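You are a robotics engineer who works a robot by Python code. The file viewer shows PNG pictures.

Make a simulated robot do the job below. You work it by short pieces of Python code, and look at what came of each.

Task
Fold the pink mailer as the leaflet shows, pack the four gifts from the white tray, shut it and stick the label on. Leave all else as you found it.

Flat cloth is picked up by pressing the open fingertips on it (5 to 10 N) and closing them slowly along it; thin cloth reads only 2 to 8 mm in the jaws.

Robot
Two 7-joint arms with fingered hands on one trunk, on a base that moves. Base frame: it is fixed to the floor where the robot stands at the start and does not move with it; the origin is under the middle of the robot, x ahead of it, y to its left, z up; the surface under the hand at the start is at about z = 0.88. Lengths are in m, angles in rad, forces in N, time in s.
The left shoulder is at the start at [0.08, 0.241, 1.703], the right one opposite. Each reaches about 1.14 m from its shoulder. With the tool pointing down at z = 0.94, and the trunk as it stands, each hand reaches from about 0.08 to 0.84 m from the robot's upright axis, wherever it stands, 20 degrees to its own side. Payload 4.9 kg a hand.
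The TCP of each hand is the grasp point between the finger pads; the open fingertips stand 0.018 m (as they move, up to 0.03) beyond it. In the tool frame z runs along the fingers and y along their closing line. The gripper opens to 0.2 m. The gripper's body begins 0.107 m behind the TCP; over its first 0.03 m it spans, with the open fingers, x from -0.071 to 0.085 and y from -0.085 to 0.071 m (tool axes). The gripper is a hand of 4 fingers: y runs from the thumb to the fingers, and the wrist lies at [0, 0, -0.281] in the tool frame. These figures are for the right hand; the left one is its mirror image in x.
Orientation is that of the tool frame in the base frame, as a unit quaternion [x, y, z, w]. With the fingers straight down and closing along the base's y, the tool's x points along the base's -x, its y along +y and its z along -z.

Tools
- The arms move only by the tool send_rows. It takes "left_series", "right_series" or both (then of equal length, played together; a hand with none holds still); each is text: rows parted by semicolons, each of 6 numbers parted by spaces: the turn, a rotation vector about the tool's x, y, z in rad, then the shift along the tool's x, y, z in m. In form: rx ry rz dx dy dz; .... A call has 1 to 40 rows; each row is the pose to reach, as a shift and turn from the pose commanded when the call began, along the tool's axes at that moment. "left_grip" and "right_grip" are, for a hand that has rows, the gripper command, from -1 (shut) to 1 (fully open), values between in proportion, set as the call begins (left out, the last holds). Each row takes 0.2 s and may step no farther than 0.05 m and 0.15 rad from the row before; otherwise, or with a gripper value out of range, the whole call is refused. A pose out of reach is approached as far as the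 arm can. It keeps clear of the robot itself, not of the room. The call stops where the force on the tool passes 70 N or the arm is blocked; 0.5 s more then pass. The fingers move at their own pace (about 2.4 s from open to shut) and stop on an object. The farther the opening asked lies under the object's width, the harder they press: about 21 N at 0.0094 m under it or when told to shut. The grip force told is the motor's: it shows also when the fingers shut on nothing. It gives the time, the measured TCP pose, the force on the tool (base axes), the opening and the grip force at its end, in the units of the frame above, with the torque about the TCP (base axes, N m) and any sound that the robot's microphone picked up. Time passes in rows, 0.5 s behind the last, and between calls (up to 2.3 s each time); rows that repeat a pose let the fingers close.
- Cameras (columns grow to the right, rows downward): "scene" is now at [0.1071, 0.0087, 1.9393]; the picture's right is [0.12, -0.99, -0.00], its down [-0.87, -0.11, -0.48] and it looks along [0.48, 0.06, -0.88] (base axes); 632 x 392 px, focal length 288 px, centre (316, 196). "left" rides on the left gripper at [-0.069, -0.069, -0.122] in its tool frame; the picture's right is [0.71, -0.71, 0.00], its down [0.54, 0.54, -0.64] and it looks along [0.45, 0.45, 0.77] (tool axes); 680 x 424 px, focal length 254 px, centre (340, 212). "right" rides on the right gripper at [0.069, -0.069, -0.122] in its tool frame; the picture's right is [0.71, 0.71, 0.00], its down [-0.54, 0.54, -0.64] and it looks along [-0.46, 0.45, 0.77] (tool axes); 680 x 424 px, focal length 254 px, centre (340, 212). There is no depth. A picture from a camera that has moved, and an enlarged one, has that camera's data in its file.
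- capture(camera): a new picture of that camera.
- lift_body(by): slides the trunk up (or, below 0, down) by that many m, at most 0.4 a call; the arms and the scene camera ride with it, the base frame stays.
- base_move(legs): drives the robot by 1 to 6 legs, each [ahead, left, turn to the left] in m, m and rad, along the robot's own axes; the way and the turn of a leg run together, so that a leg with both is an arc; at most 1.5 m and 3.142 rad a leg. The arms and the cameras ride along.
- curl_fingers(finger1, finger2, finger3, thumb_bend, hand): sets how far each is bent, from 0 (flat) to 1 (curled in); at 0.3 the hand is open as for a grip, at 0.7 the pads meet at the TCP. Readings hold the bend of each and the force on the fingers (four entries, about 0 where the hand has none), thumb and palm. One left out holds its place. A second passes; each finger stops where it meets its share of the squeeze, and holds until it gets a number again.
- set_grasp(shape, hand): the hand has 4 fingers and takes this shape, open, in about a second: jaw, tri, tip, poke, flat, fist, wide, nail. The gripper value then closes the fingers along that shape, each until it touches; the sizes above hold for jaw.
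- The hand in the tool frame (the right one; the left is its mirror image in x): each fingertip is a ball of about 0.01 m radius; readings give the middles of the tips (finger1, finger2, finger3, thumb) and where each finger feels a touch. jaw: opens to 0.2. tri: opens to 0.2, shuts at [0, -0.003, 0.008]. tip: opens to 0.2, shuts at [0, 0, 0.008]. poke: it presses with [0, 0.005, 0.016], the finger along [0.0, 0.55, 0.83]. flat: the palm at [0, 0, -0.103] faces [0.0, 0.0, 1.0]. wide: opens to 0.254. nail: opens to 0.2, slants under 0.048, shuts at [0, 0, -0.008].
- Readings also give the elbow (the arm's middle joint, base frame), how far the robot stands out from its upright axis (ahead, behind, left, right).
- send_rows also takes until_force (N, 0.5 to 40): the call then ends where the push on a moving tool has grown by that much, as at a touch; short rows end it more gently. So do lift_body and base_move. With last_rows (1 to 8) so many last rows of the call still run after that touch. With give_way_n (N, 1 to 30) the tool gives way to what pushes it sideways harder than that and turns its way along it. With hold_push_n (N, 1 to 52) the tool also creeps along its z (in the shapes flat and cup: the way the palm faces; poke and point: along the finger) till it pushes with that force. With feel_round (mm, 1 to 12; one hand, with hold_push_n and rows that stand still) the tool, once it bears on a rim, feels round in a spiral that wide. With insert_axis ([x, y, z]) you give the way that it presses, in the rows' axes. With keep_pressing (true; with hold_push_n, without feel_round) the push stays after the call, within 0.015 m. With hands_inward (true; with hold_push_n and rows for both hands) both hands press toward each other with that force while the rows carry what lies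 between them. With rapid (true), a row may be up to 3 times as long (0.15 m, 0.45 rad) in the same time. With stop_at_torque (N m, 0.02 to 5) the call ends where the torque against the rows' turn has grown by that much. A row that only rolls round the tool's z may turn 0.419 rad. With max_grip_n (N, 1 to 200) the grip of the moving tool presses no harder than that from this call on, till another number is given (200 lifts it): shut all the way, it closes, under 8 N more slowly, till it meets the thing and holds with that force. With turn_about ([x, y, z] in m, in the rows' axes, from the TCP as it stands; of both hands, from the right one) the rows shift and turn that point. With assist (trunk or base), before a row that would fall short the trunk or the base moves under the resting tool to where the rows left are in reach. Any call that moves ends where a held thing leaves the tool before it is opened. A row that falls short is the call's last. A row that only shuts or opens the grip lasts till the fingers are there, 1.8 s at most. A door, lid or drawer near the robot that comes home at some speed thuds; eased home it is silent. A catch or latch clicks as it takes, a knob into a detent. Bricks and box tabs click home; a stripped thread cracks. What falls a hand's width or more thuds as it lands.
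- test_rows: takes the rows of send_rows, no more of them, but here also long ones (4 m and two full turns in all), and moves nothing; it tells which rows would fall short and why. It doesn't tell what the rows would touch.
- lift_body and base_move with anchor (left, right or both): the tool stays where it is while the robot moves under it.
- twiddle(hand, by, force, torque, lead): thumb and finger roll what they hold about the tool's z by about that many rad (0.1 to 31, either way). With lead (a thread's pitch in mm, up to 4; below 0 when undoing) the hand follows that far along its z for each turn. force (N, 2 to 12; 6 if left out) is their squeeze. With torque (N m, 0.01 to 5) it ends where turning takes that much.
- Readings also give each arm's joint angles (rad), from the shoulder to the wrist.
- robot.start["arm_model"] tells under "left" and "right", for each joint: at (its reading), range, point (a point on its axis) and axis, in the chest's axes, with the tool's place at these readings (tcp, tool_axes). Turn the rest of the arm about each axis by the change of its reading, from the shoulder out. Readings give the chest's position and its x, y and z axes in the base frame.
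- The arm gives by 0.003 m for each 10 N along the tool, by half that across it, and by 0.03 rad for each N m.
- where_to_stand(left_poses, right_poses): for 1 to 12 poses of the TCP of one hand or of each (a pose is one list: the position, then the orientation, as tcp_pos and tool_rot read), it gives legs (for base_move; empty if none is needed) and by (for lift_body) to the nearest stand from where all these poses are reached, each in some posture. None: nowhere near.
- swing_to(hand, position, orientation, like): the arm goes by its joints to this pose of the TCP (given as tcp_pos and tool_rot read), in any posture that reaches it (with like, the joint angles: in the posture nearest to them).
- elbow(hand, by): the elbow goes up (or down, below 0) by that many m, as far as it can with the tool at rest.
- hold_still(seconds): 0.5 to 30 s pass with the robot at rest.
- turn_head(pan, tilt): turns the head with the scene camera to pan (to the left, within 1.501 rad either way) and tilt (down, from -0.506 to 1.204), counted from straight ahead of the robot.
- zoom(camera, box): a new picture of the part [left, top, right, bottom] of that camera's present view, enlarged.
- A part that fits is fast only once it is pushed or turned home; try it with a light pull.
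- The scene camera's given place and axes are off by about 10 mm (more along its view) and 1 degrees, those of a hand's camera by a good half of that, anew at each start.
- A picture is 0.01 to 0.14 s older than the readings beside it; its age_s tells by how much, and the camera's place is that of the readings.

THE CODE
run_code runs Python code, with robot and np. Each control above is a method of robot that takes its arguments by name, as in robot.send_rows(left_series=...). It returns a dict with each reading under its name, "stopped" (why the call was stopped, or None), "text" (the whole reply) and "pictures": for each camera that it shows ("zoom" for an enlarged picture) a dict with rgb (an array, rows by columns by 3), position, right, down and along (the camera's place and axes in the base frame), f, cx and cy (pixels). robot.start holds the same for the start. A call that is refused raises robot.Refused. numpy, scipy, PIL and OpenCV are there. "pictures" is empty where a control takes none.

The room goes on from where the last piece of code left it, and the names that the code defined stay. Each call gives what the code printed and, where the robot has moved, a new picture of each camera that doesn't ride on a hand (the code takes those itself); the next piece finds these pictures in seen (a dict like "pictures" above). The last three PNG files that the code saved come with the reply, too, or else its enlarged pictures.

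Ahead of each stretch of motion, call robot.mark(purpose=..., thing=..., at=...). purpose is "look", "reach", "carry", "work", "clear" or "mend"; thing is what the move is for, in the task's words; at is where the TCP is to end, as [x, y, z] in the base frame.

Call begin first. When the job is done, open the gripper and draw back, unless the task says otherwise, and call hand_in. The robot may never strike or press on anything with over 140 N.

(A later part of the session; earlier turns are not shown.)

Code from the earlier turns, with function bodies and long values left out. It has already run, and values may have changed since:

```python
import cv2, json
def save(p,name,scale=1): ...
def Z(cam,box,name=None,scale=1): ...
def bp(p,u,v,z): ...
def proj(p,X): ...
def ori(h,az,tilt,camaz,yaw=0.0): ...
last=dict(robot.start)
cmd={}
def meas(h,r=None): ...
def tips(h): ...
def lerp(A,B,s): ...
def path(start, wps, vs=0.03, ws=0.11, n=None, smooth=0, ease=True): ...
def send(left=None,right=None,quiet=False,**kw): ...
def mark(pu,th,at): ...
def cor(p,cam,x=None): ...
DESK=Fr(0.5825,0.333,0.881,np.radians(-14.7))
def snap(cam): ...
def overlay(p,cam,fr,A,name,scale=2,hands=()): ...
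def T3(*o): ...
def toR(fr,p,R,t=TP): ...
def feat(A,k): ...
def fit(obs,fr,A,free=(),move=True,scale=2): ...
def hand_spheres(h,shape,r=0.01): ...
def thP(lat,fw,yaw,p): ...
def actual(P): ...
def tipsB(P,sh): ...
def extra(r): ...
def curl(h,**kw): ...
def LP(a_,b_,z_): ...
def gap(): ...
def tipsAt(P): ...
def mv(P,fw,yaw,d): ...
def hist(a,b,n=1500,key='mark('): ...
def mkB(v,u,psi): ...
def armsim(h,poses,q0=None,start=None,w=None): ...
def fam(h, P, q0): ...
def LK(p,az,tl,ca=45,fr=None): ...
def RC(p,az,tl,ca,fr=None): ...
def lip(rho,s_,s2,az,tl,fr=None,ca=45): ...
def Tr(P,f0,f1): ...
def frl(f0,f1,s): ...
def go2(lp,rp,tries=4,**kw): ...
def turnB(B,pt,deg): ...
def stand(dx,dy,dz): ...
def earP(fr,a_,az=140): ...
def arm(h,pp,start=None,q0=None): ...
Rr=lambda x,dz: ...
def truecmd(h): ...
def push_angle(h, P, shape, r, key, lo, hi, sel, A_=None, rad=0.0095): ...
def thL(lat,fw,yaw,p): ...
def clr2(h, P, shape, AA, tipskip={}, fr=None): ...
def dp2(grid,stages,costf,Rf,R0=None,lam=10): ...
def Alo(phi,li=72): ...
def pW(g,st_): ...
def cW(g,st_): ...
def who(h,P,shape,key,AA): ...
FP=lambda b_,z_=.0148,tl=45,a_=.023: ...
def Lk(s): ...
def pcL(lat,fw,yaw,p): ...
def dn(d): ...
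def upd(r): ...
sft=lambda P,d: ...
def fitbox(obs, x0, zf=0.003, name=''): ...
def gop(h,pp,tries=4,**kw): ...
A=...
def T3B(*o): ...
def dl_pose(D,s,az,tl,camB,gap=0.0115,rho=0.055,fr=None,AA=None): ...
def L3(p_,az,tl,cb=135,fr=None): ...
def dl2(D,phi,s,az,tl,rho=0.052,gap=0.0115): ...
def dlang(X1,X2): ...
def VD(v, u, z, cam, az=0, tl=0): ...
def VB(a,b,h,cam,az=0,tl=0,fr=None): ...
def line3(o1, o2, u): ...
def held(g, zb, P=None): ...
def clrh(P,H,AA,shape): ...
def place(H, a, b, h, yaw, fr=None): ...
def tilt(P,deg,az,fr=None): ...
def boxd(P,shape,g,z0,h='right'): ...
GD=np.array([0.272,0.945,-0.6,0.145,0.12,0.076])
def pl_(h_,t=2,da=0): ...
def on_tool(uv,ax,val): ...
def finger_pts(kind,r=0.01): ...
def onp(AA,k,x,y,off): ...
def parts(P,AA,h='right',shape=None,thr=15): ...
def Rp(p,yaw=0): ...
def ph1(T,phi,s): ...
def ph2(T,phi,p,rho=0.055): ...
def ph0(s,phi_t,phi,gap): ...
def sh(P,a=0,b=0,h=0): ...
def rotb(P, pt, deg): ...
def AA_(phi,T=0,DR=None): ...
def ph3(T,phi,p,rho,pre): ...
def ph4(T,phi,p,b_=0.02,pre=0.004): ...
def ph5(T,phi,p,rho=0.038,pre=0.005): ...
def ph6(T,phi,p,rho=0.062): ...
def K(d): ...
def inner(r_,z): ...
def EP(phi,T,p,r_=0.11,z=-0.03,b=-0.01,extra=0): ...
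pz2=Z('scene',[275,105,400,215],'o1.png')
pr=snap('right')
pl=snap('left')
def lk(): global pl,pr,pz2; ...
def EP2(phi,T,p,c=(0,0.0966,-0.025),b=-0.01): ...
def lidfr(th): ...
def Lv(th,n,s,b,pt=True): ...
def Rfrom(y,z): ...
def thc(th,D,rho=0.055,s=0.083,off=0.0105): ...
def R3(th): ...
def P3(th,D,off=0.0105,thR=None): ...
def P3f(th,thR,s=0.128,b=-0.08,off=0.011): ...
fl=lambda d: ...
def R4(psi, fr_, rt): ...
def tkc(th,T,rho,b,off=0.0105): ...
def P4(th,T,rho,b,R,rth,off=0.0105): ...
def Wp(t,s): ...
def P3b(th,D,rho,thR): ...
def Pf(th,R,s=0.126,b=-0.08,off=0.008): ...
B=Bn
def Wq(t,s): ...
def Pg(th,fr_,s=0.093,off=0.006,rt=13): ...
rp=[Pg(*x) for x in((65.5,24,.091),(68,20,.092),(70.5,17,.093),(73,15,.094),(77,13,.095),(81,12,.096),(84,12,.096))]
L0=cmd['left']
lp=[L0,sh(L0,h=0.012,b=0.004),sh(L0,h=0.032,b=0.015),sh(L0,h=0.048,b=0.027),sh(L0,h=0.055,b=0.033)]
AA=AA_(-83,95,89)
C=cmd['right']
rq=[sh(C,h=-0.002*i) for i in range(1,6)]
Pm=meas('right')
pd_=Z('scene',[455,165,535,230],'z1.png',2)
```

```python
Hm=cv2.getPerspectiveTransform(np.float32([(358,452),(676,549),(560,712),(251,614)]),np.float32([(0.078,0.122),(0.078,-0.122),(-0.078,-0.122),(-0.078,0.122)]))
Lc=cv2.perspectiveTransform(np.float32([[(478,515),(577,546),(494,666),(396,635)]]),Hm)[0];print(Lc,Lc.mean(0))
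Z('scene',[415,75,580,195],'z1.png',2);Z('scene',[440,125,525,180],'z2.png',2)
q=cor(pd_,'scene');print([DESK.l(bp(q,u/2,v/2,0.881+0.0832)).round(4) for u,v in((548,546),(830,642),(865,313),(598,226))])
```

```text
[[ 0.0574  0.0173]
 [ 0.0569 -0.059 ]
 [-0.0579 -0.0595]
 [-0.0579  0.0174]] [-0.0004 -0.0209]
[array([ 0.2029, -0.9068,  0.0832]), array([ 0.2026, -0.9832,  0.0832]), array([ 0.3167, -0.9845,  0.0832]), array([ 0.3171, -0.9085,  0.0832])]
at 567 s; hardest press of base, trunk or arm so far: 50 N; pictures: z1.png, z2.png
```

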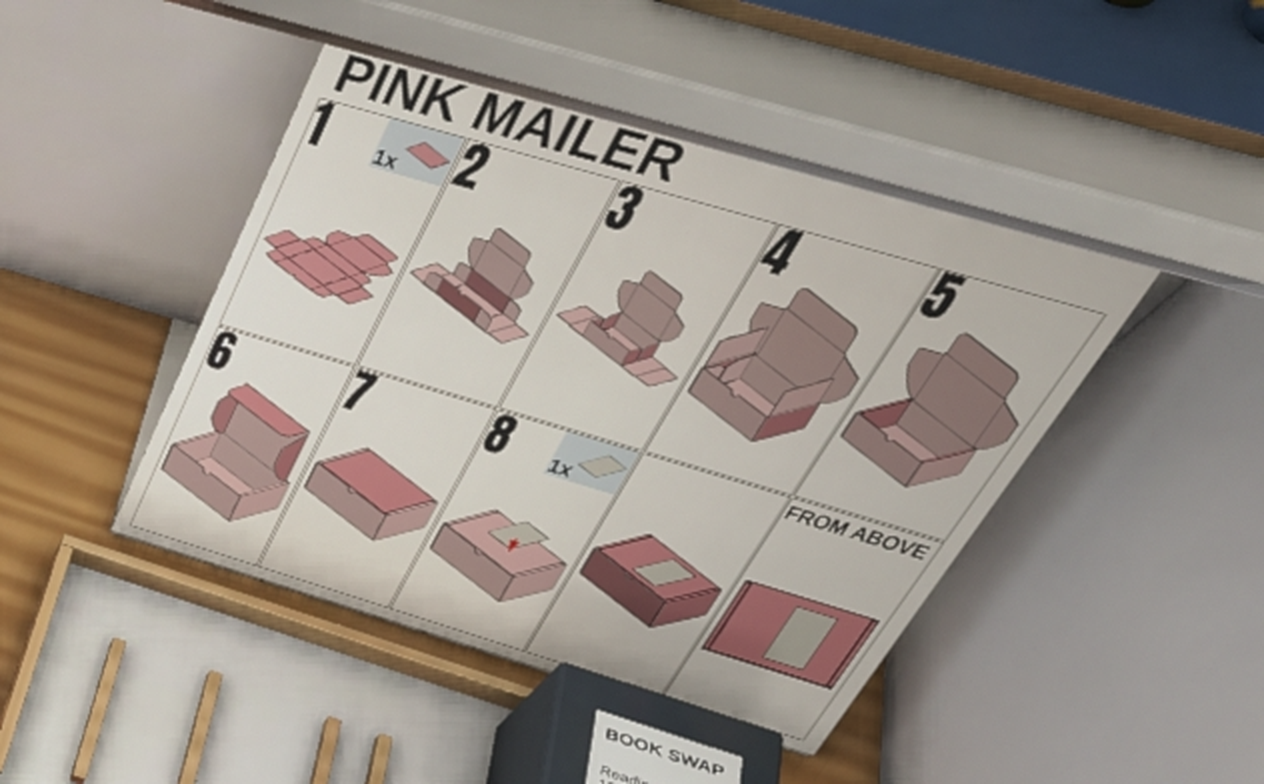

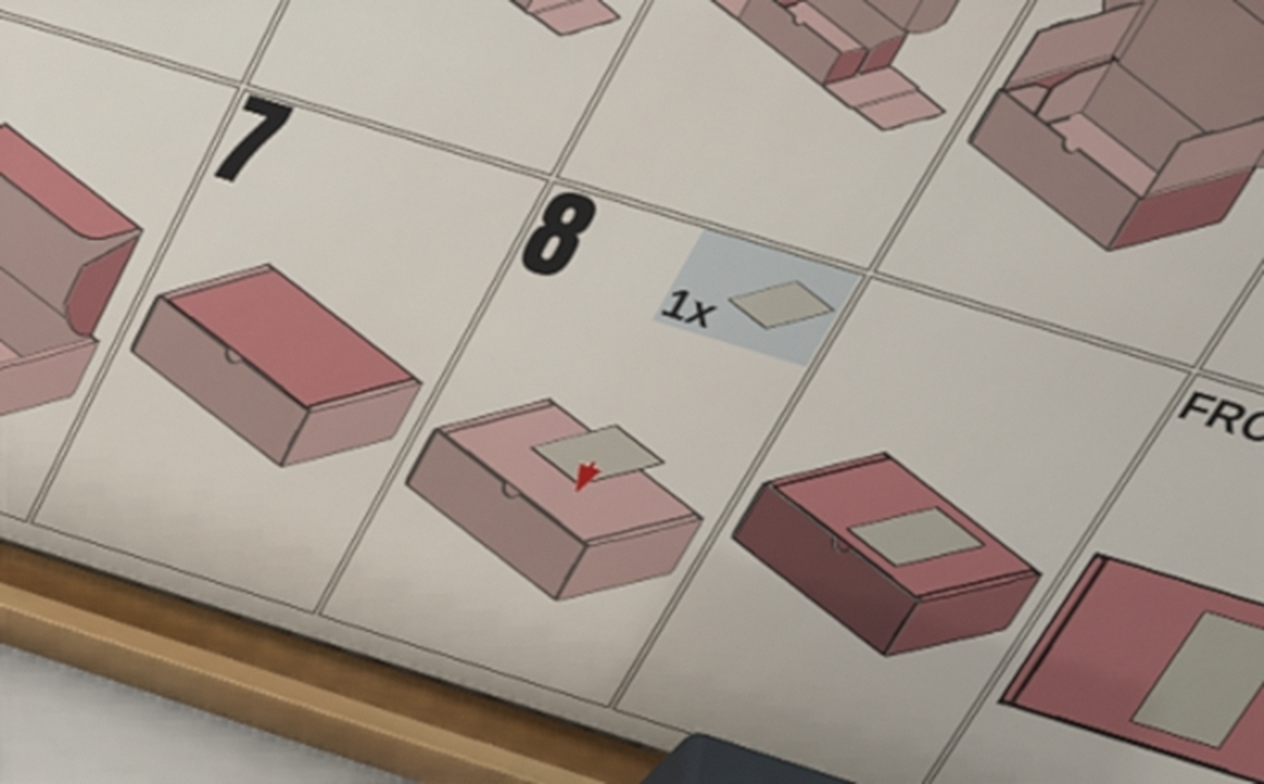

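```python
def tipS(h,r_):
    S=hand_spheres(h,(r_,r_,r_,r_)).copy();sx=1 if h=='right' else -1
    t=np.linspace(0,1,19)
    for i,d in((0,sx),(2,-sx)):S[19*i:19*i+19]=np.c_[d*(0.055+0.091*t),0*t,-0.135+0.125*t,0.0135-0.003*t]
    return S
_hs3=hand_spheres if '_hs3' not in globals() else _hs3
def hand_spheres(h,shape,r=0.01):
    if isinstance(shape,tuple) and shape[0]=='TIP':return tipS(h,shape[1])
    return _hs3(h,shape,r)
TPn=np.array([0,0,0.008])
def Rd(p,yaw,fr):return ori('right',180+yaw,90-p,135+yaw,fr.yaw)
def room(P,shape,h='right'):
    S=hand_spheres(h,shape);D=DESK.l(P[0]+S[:,:3]@P[1].T)
    dd=np.maximum(np.abs(D-np.array([0.287,-0.9455,0.04]))-np.array([0.058,0.06,0.043]),0)
    return dict(rwall=round(float((1.10+D[:,1]-S[:,3]).min()),4),low=round(float((D[:,2]-S[:,3])[D[:,0]>-0.03].min()),4),disp=round(float((np.linalg.norm(dd,axis=1)-S[:,3]).min()),4))
C=cmd['right']=truecmd('right')
for p,yw,u_ in((22,-12,0.935),(22,-18,0.94),(28,-18,0.94),(22,0,0.925)):
    G_=toR(DESK,(0.216,-u_,0.0832),Rd(p,yw,DESK),TPn)
    print(p,yw,u_,room(G_,('TIP',0.03)),room(G_,('TIP',0.01)))
    mid=toR(DESK,(0.10,-0.80,0.16),lerp(C,G_,0.8)[1],TPn)
    q=arm('right',[sh(C,h=0.05),mid,G_])
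    Pl=toR(B,(-0.04,-0.021,0.106),Rd(p,yw,B),TPn)
    arm('right',[Pl],start=G_,q0=q)
```

```text
22 -12 0.935 {'rwall': 0.0152, 'low': 0.0297, 'disp': 0.014} {'rwall': 0.0152, 'low': 0.0454, 'disp': 0.0033}
right err 0.0000 j6 -1.66 -0.29 j7 0.34 0.67 j5 -0.37 0.06 j4min 1.69 elb x> -0.12 |y|> 0.17 u [0.67 0.91] wrist x> 0.3 wrist u [0.42 0.88]
right err 0.0000 j6 -1.0 -0.32 j7 0.72 1.37 j5 -1.22 -0.47 j4min 1.67 elb x> -0.06 |y|> 0.23 u [0.76 0.84] wrist x> 0.34 wrist u [0.41 0.85]
22 -18 0.94 {'rwall': 0.0158, 'low': 0.0297, 'disp': 0.0137} {'rwall': 0.0158, 'low': 0.0454, 'disp': 0.0034}
right err 0.0000 j6 -1.66 -0.38 j7 0.34 0.88 j5 -0.62 0.06 j4min 1.69 elb x> -0.11 |y|> 0.17 u [0.67 0.91] wrist x> 0.3 wrist u [0.42 0.86]
right err 0.0000 j6 -1.18 -0.42 j7 0.97 1.45 j5 -1.21 -0.72 j4min 1.61 elb x> -0.04 |y|> 0.23 u [0.75 0.84] wrist x> 0.34 wrist u [0.38 0.82]
28 -18 0.94 {'rwall': 0.0156, 'low': 0.0385, 'disp': 0.0165} {'rwall': 0.0156, 'low': 0.0533, 'disp': 0.0025}
right err 0.0000 j6 -1.67 -0.51 j7 0.34 0.69 j5 -0.37 0.06 j4min 1.74 elb x> -0.1 |y|> 0.17 u [0.67 0.91] wrist x> 0.32 wrist u [0.42 0.86]
right err 0.0000 j6 -1.22 -0.55 j7 0.76 1.34 j5 -1.05 -0.46 j4min 1.67 elb x> -0.03 |y|> 0.23 u [0.75 0.85] wrist x> 0.36 wrist u [0.38 0.83]
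22 0 0.925 {'rwall': 0.0185, 'low': 0.0297, 'disp': 0.0143} {'rwall': 0.0185, 'low': 0.0454, 'disp': 0.0033}
right err 0.0000 j6 -1.66 -0.18 j7 0.29 0.35 j5 -0.01 0.11 j4min 1.66 elb x> -0.13 |y|> 0.17 u [0.67 0.93] wrist x> 0.29 wrist u [0.42 0.92]
right err 0.0000 j6 -0.38 -0.2 j7 0.29 0.88 j5 -1.13 0.06 j4min 1.71 elb x> -0.07 |y|> 0.13 u [0.68 0.91] wrist x> 0.33 wrist u [0.46 0.89]
at 567 s; hardest press of base, trunk or arm so far: 50 N; pictures: scene
```

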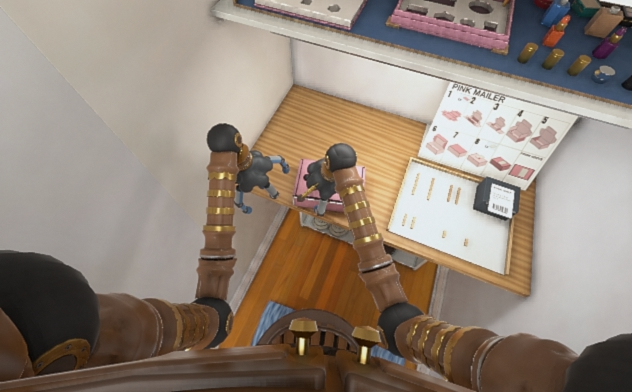

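```python
G_=toR(DESK,(0.216,-0.935,0.0832),Rd(24,-14,DESK),TPn)
MID=toR(DESK,(0.15,-0.79,0.165),lerp(C,G_,0.75)[1],TPn)
M1=(lerp(C,MID,0.45)[0]+np.array([0,0,0.035]),lerp(C,MID,0.3)[1])
pp=[sh(C,h=0.012)]+path(sh(C,h=0.012),[sh(C,h=0.045,b=-0.015),M1],vs=0.03,smooth=1,ease=False)+[M1]
mark('clear','lid of the pink mailer',M1[0])
r=gop('right',pp[:-1])
lk()
save(pz2,'o1.png',2);save(pr,'o2.png',2);Z('left',[290,140,480,320],'o3.png',2)
```

```text
t 569.6 stopped: None
  | right joints allow a turn about the tool's z of: [2.793, -3.316]
  | hardest press of base, trunk or arm so far: 50 N
  | stops so far: 3
  left tcp [0.5023, 0.1523, 1.0152] F [0.1, 0.1, 0.8] M [0.01, 0.0, 0.04] w 0.0751 ff [0.0, 0.0, 0.1, 0.0, 0.0, 0.1] q [-0.298, 0.019, 0.386, 1.976, 0.225, -1.899, -2.197] elb [0.0777, 0.1731, 1.1586] dcmd [ 1.1 -1.1  0.6]
  right tcp [0.5329, -0.2177, 1.041] F [0.1, -0.1, -0.2] M [0.0, 0.0, 0.01] w 0.1102 ff [0.1, 0.0, 0.0, 0.0, 0.0, 0.1] q [-0.559, -0.098, 0.374, 2.114, 0.051, -1.587, 0.227] elb [0.0356, -0.3235, 1.1538] dcmd [-3.2 -0.3 -1.2]
at 570 s; hardest press of base, trunk or arm so far: 50 N; pictures: scene, o1.png, o2.png, o3.png
```

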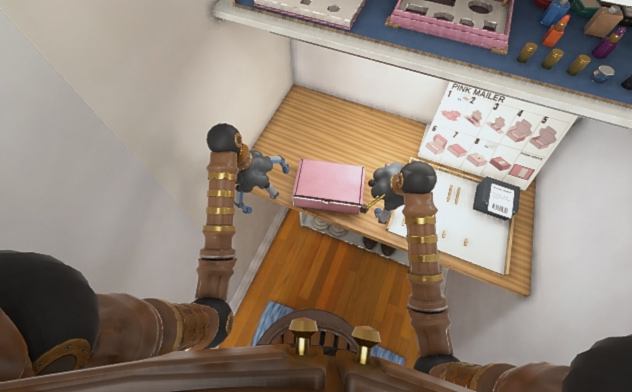

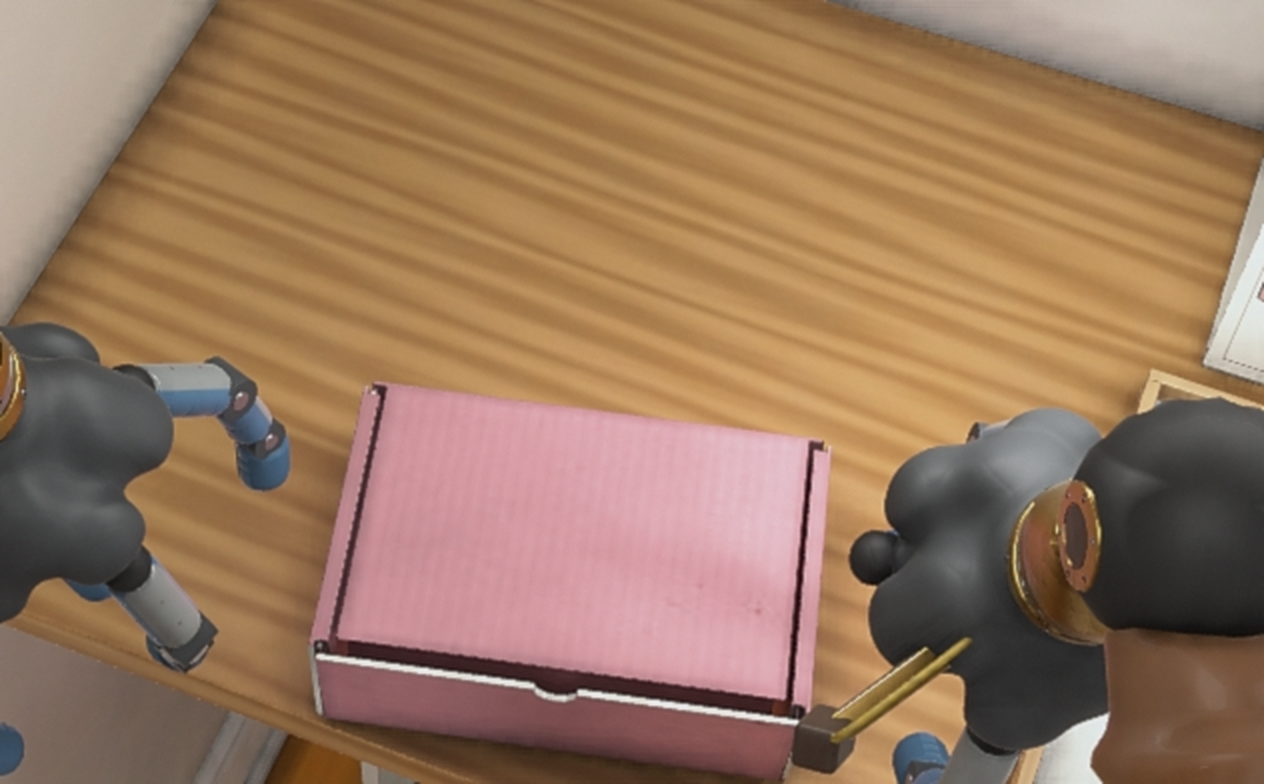

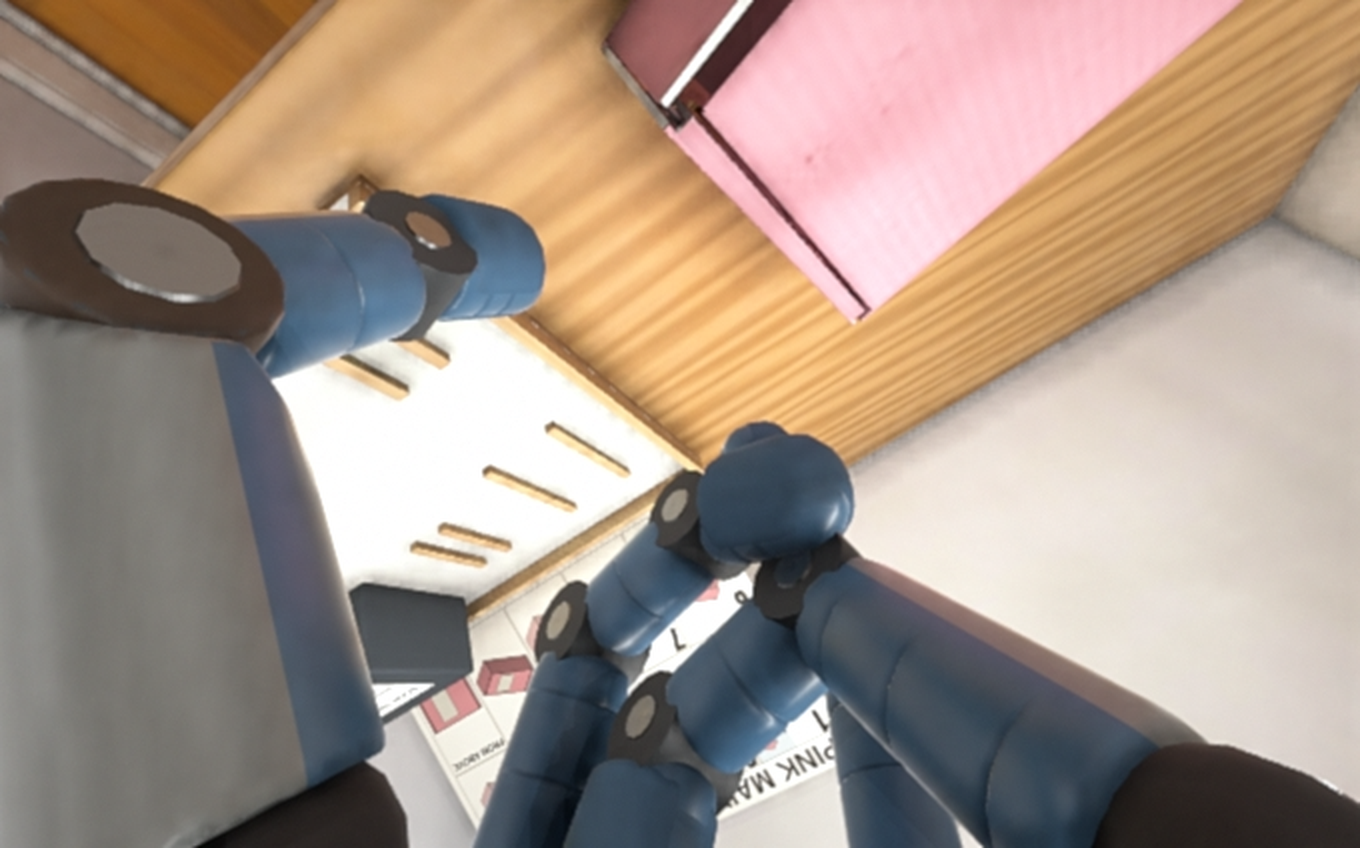

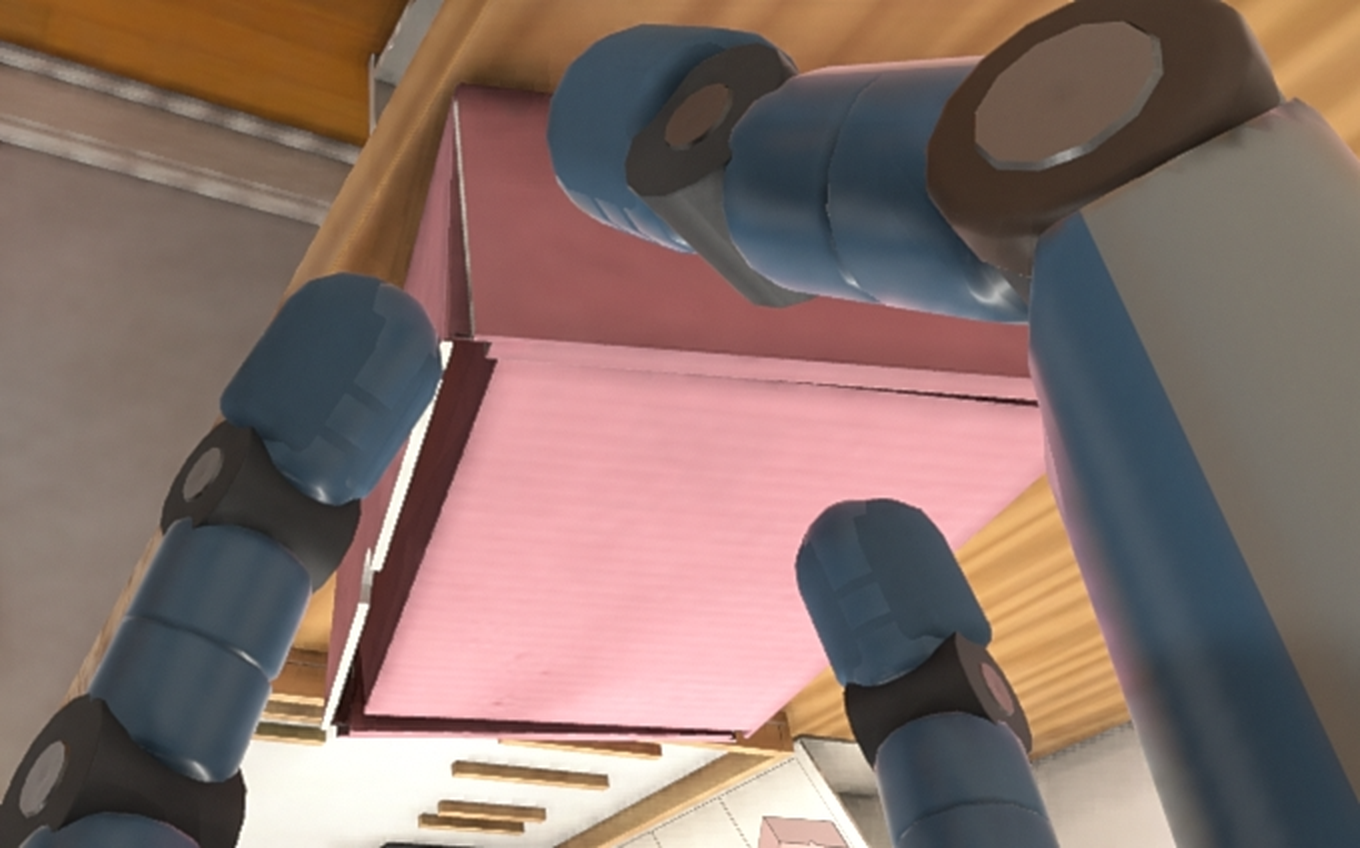

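```python
plz=Z('left',[290,140,480,320])
obs=[(pz2,'scene',K({'lid0':(807,440),'lid3':(386,384),'lid2':(337,638),'lid1':(787,700),'F2':(316,654),'F1':(800,721),'base3':(321,716),'base0':(785,777)})),
(pr,'right',K({'lid0':(872,309),'lid1':(703,107),'F1':(664,103),'base0':(606,46)})),(plz,'left',K({'lid2':(497,359),'lid1':(366,712),'F2':(447,343),'F1':(328,727),'base3':(456,92)}))]
Bn,An=fit(obs,B,dict(A,lid=95,B=86,T=85,DR=89),free=('lid','B','F'))
print(B.l(Bn.o),[feat(An,('lid',i)) for i in range(4)],feat(An,('F',1)))
overlay(pz2,'scene',Bn,An,'o1.png');overlay(plz,'left',Bn,An,'o2.png')
Z('scene',[288,192,328,217],'z1.png',2)
```

```text
fit [ 0.1063 -0.3689  0.0015] yaw 13.6 {'lid': 93.8, 'B': 86.9, 'F': 85.8} rms 1.15
[ 0.001  -0.0005  0.    ] [array([ 0.0806, -0.11  ,  0.0756]), array([-0.0694, -0.11  ,  0.0736]), array([-0.0694,  0.11  ,  0.0736]), array([0.0806, 0.11  , 0.0756])] [-0.082  -0.1175  0.0755]
at 570 s; hardest press of base, trunk or arm so far: 50 N; pictures: o1.png, o2.png, z1.png
```

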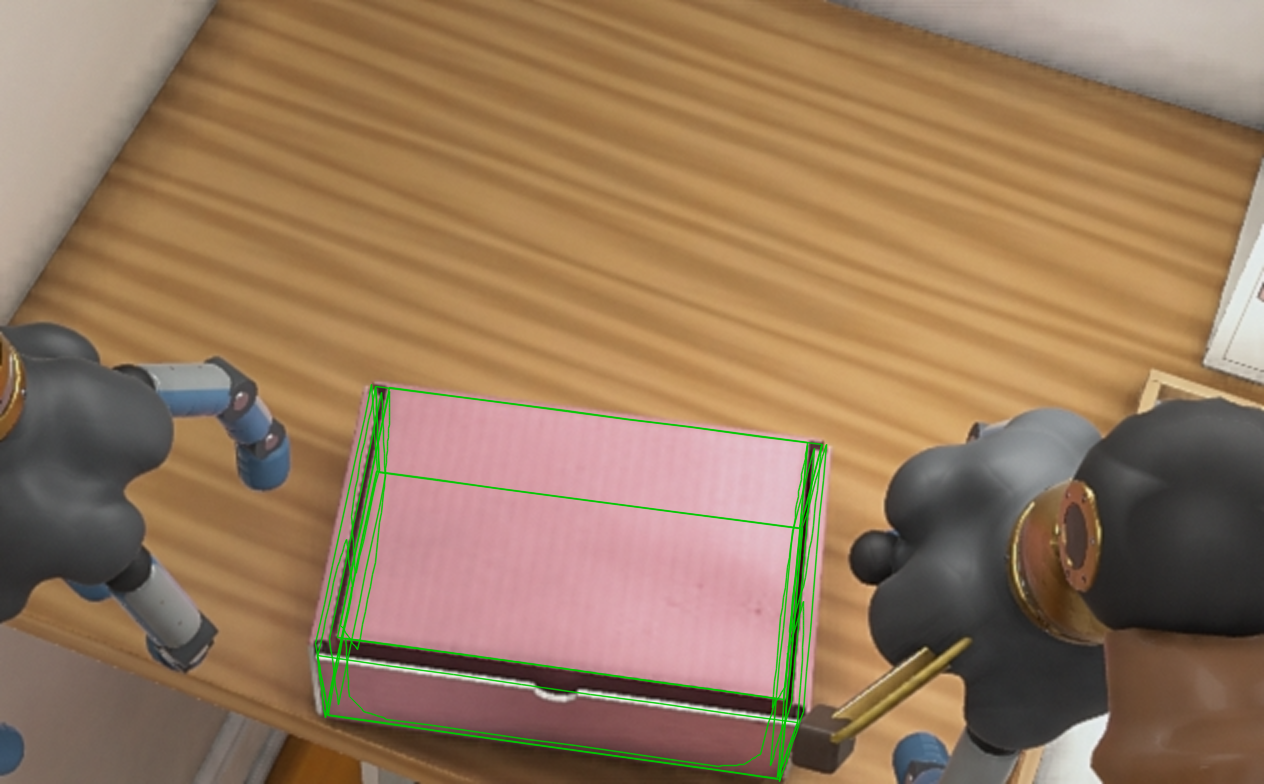

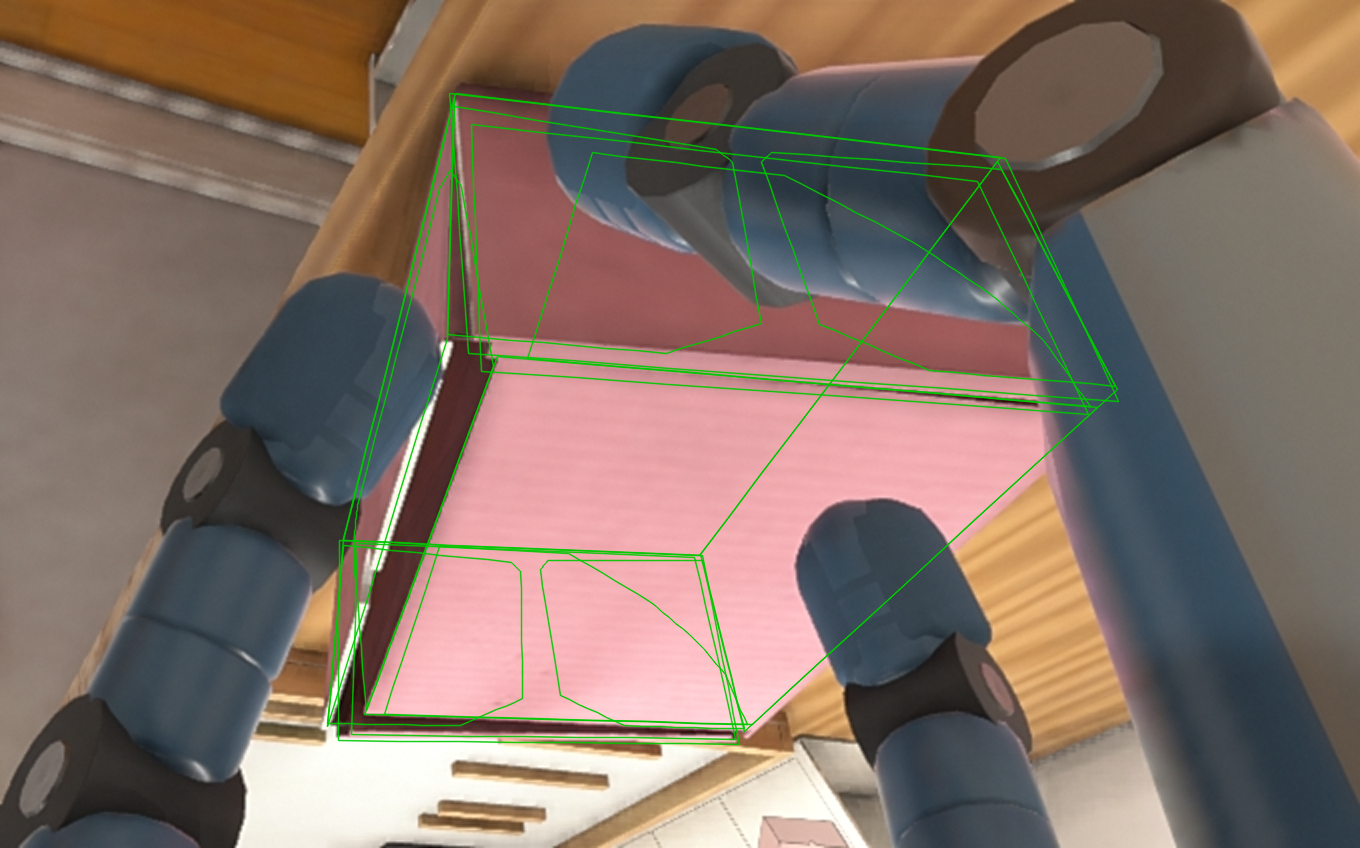

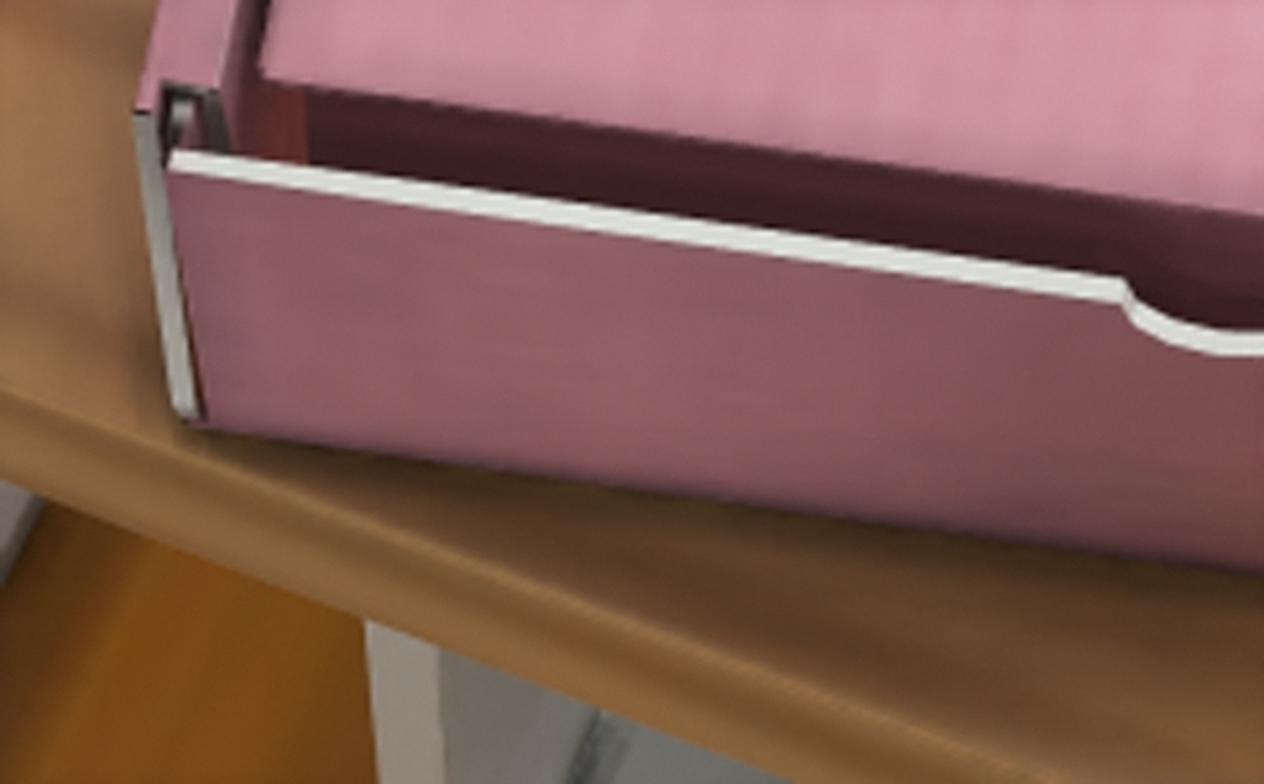

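```python
B=Bn;A.update(lid=An['lid'],B=An['B'],F=An['F'],T=85,DR=89)
ea=B.w(1,0,0)-B.w(0,0,0);eb=B.w(0,1,0)-B.w(0,0,0);RB=np.c_[ea,eb,[0,0,1.]]
mark('reach','label',G_[0])
curl('right',finger2=0.45,finger3=0.35,thumb_bend=0.5)
pp=path(cmd['right'],[MID],vs=0.028,ws=0.09)
print(len(pp),room(MID,('TIP',0.11)))
r=gop('right',pp)
print(last['right_fingertips'],last['right_bend'])
pr=snap('right');save(pr,'o2.png',2)
```

```text
570.9 None [1.0, 0.56, 0.8, 0.5] [0.0, 0.0, 0.0, 0.0, 0.0, 0.1] [-1.6, 0.0, 0.0] [[-0.0102, -0.1673, 0.1679], [-0.103, -0.1667, 0.1296]] []
11 {'rwall': 0.1551, 'low': 0.0681, 'disp': 0.1299}
t 573.6 stopped: None
  | right joints allow a turn about the tool's z of: [2.269, -4.712]
  | hardest press of base, trunk or arm so far: 50 N
  | stops so far: 3
  left tcp [0.5024, 0.1519, 1.0152] F [0.9, -0.8, 0.0] M [0.01, 0.01, 0.01] w 0.0751 ff [0.0, 0.0, 0.0, 0.0, 0.1, 0.0] q [-0.298, 0.021, 0.386, 1.972, 0.223, -1.897, -2.199] elb [0.0791, 0.1754, 1.1557] dcmd [ 1.2 -1.5  0.6]
  right tcp [0.5216, -0.4673, 1.0493] F [0.1, 0.6, -1.1] M [0.01, 0.03, -0.02] w 0.1095 ff [0.1, 0.0, 0.0, 0.0, 0.0, 0.0] q [-0.41, -0.433, 0.483, 2.159, -0.148, -0.916, 0.429] elb [-0.1024, -0.3894, 1.1823] dcmd [ 0.5 -0.2 -1.6]
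[[-0.0212, 0.0018, -0.1016], [-0.0001, 0.0718, 0.0081], [-0.0814, -0.0002, 0.0122], [-0.0005, -0.0551, 0.0069]] [1.0, 0.45, 0.41, 0.5]
at 574 s; hardest press of base, trunk or arm so far: 50 N; pictures: scene, o2.png
```

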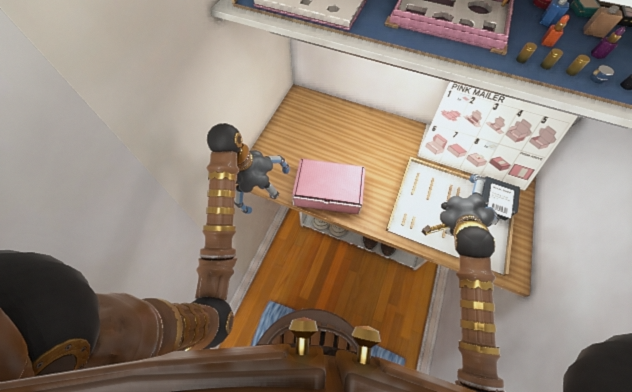

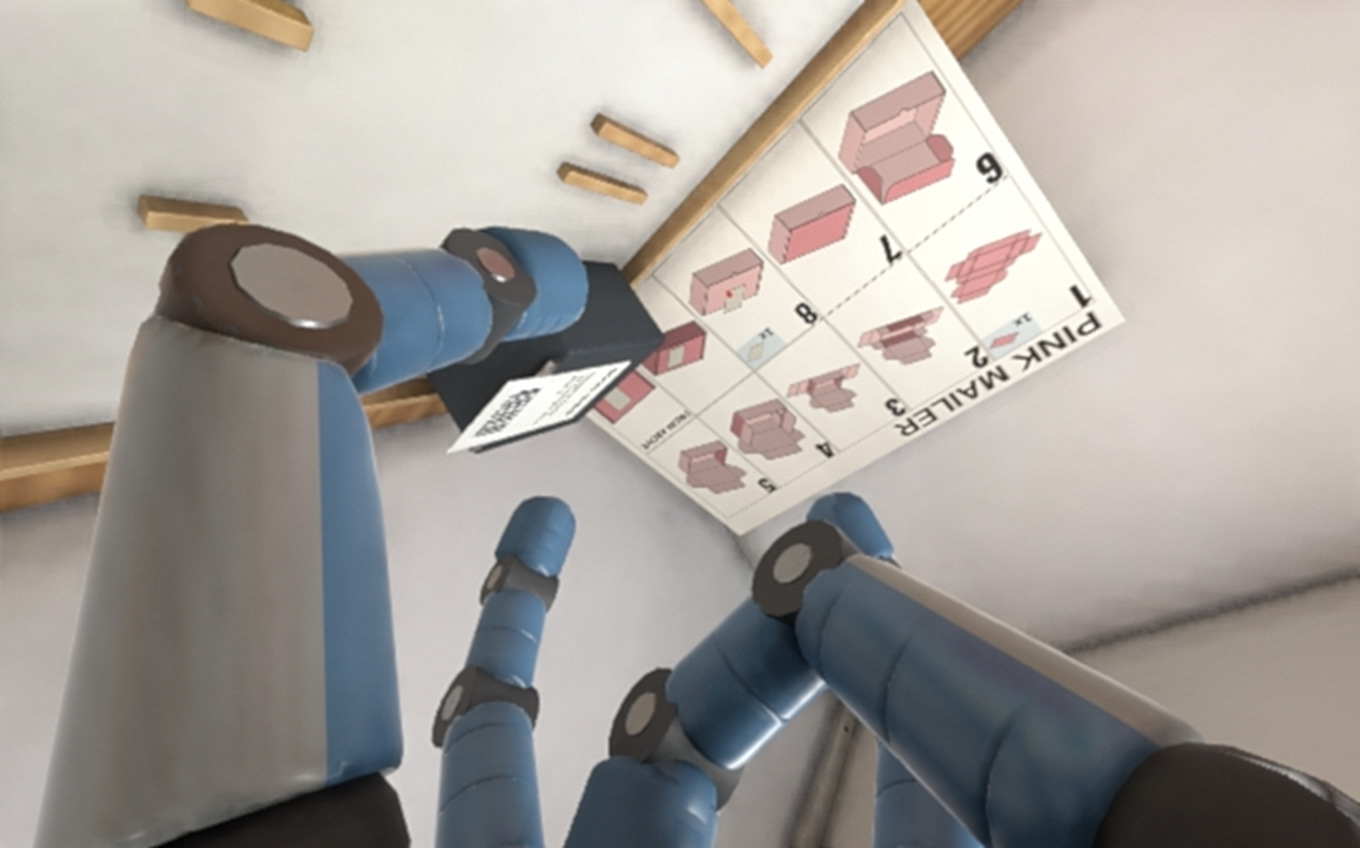

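```python
prz=Z('right',[210,165,330,240],'z1.png',2)
r=upd(robot.set_grasp(shape='tip',hand='right'));print(r['time'],r['stopped'],last['right_fingertips'],last['right_grip_width'],last['right_bend'],last['right_force'])
print(DESK.l(tips('right')))
q=cor(prz,'right');print((proj(q,np.array([DESK.w(*x) for x in((0.2029,-0.9068,0.0832),(0.2026,-0.9832,0.0832),(0.3167,-0.9845,0.0832),(0.3171,-0.9085,0.0832))]))*2).round())
```

```text
574.5 None [[0.1348, 0.001, -0.0034], [-0.0003, 0.109, 0.0089], [-0.142, -0.0002, -0.0099], [0.0003, -0.1079, 0.0096]] 0.1904 [0.12, 0.3, 0.0, 0.32] [-0.2, -0.1, 0.1]
[[ 0.1526 -0.6548  0.1706]
 [ 0.2177 -0.795   0.2491]
 [ 0.1251 -0.9303  0.175 ]
 [ 0.0858 -0.785   0.0772]]
[[ 532.  308.]
 [ 178.  706.]
 [ 871.  499.]
 [1205.  185.]]
at 575 s; hardest press of base, trunk or arm so far: 50 N; pictures: scene, z1.png
```

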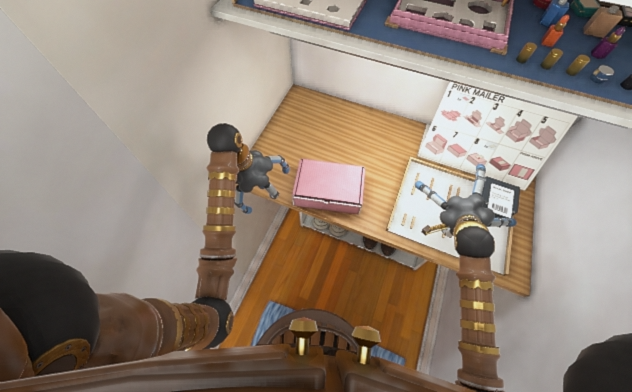

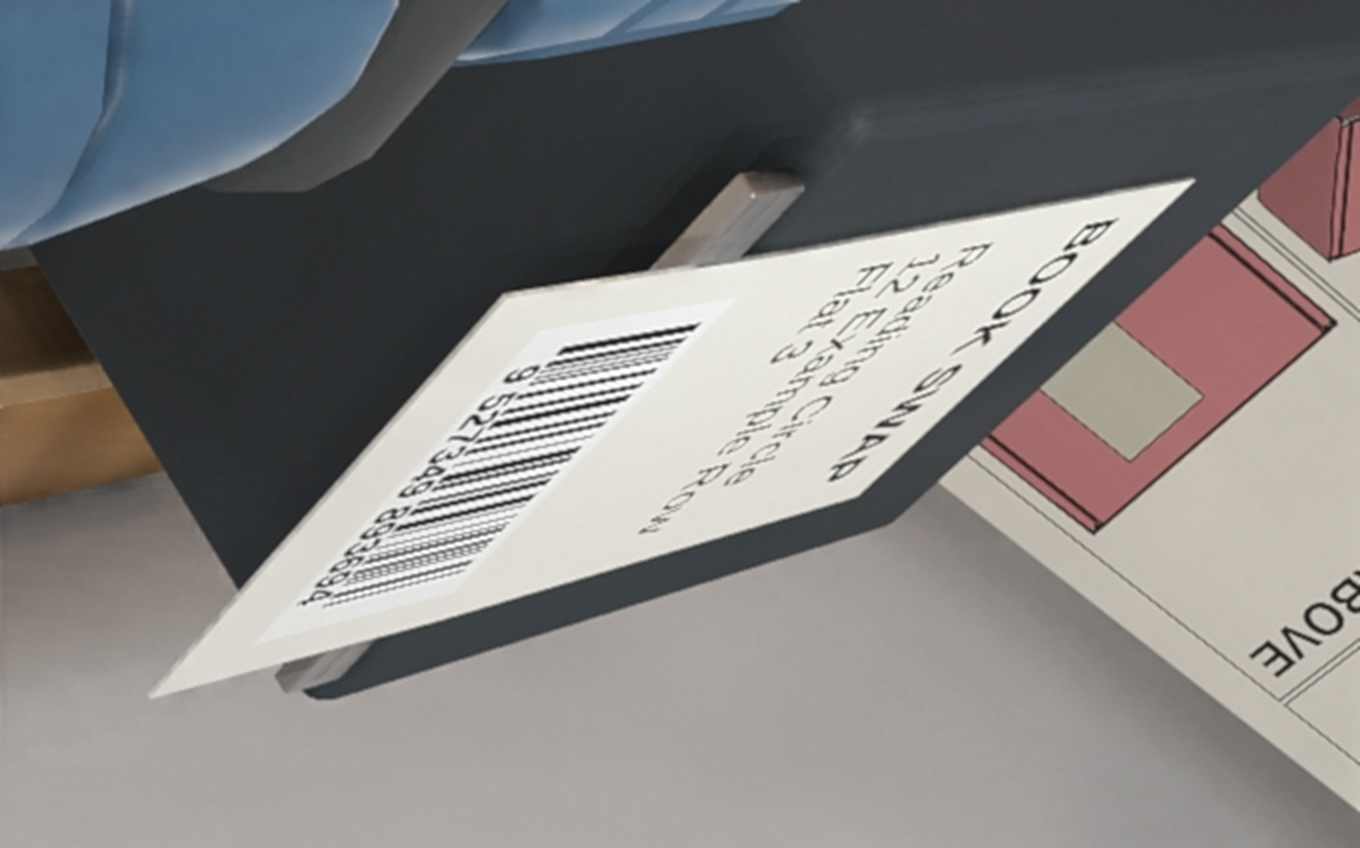

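```python
LC=np.array([T3((pd_,'scene',*a_),(prz,'right',*b_))[0] for a_,b_ in zip(((548,546),(830,642),(865,313),(598,226)),((505,295),(150,697),(858,497),(1195,180)))]);print(LC)
vf=LC[:2,0].mean();zl=LC[:2,2].mean();print(vf,zl)
G_=toR(DESK,(vf+0.014,-0.937,zl),Rd(24,-14,DESK),TPn)
PRE=toR(DESK,(vf-0.02,-0.932,zl+0.002),G_[1],TPn)
W1=toR(DESK,(vf-0.04,-0.895,0.128),lerp(cmd['right'],G_,0.75)[1],TPn)
pp=path(cmd['right'],[W1,PRE],n=12,smooth=2)
for i,P in enumerate(pp):
    rr=max(0.028,0.11-0.0417*0.2*(i+1));print(i,DESK.l(P[0]),room(P,('TIP',rr)))
arm('right',pp+[G_])
```

```text
[[ 0.204  -0.9086  0.0803]
 [ 0.2028 -0.9848  0.0809]
 [ 0.3171 -0.9857  0.0819]
 [ 0.3183 -0.9096  0.0815]]
0.2034 0.0806
0 [ 0.1449 -0.7992  0.1663] {'rwall': 0.1456, 'low': 0.0702, 'disp': 0.128}
1 [ 0.1464 -0.8115  0.1618] {'rwall': 0.1336, 'low': 0.0713, 'disp': 0.1257}
2 [ 0.1481 -0.8259  0.1565] {'rwall': 0.1197, 'low': 0.0718, 'disp': 0.123}
3 [ 0.15   -0.8407  0.1511] {'rwall': 0.1054, 'low': 0.0724, 'disp': 0.1135}
4 [ 0.1518 -0.8556  0.1456] {'rwall': 0.0911, 'low': 0.0733, 'disp': 0.1008}
5 [ 0.1537 -0.8703  0.14  ] {'rwall': 0.077, 'low': 0.0724, 'disp': 0.0896}
6 [ 0.1561 -0.8842  0.1335] {'rwall': 0.0637, 'low': 0.0705, 'disp': 0.0803}
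7 [ 0.1595 -0.8964  0.125 ] {'rwall': 0.052, 'low': 0.0673, 'disp': 0.072}
8 [ 0.1639 -0.907   0.1145] {'rwall': 0.0419, 'low': 0.0598, 'disp': 0.0632}
9 [ 0.1687 -0.9162  0.1033] {'rwall': 0.0331, 'low': 0.0527, 'disp': 0.0493}
10 [ 0.173  -0.924   0.0936] {'rwall': 0.0257, 'low': 0.042, 'disp': 0.0399}
11 [ 0.1763 -0.9302  0.0859] {'rwall': 0.0198, 'low': 0.0335, 'disp': 0.0328}
right err 0.0000 j6 -0.79 -0.34 j7 0.46 0.58 j5 -0.35 -0.18 j4min 1.69 elb x> -0.07 |y|> 0.29 u [0.83 0.87] wrist x> 0.33 wrist u [0.79 0.87]
at 575 s; hardest press of base, trunk or arm so far: 50 N; pictures: none, as the robot has not moved
```

```python
r=send(right=pp,right_grip=-0.62)
print(last['right_fingertips'],DESK.l(tips('right')))
pr=snap('right');save(pr,'o2.png',2)
prz2=Z('right',[240,130,480,280],'z1.png',2)
pd2=Z('scene',[455,165,555,245],'z2.png',2)
```

```text
t 577.5 stopped: None
  | right joints allow a turn about the tool's z of: [4.189, -5.236]
  | hardest press of base, trunk or arm so far: 50 N
  | stops so far: 3
  right tcp [0.5143, -0.6132, 0.9657] F [1.3, 0.7, 0.4] M [-0.01, 0.0, 0.03] w 0.0441 ff [0.0, 0.0, 0.2, 0.0, 0.0, 0.0] q [-0.223, -0.38, 0.543, 1.773, -0.335, -0.353, 0.585] elb [-0.0959, -0.3585, 1.1739] dcmd [-2.7 -1.7 -1.2]
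[[0.1422, -0.0004, -0.009], [-0.0005, 0.0212, 0.005], [-0.142, -0.0002, -0.0099], [-0.0001, -0.0298, 0.0059]] [[ 0.2007 -0.7926  0.0881]
 [ 0.187  -0.9363  0.1019]
 [ 0.1307 -1.068   0.0886]
 [ 0.1673 -0.9309  0.0551]]
at 578 s; hardest press of base, trunk or arm so far: 50 N; pictures: scene, o2.png, z1.png, z2.png
```

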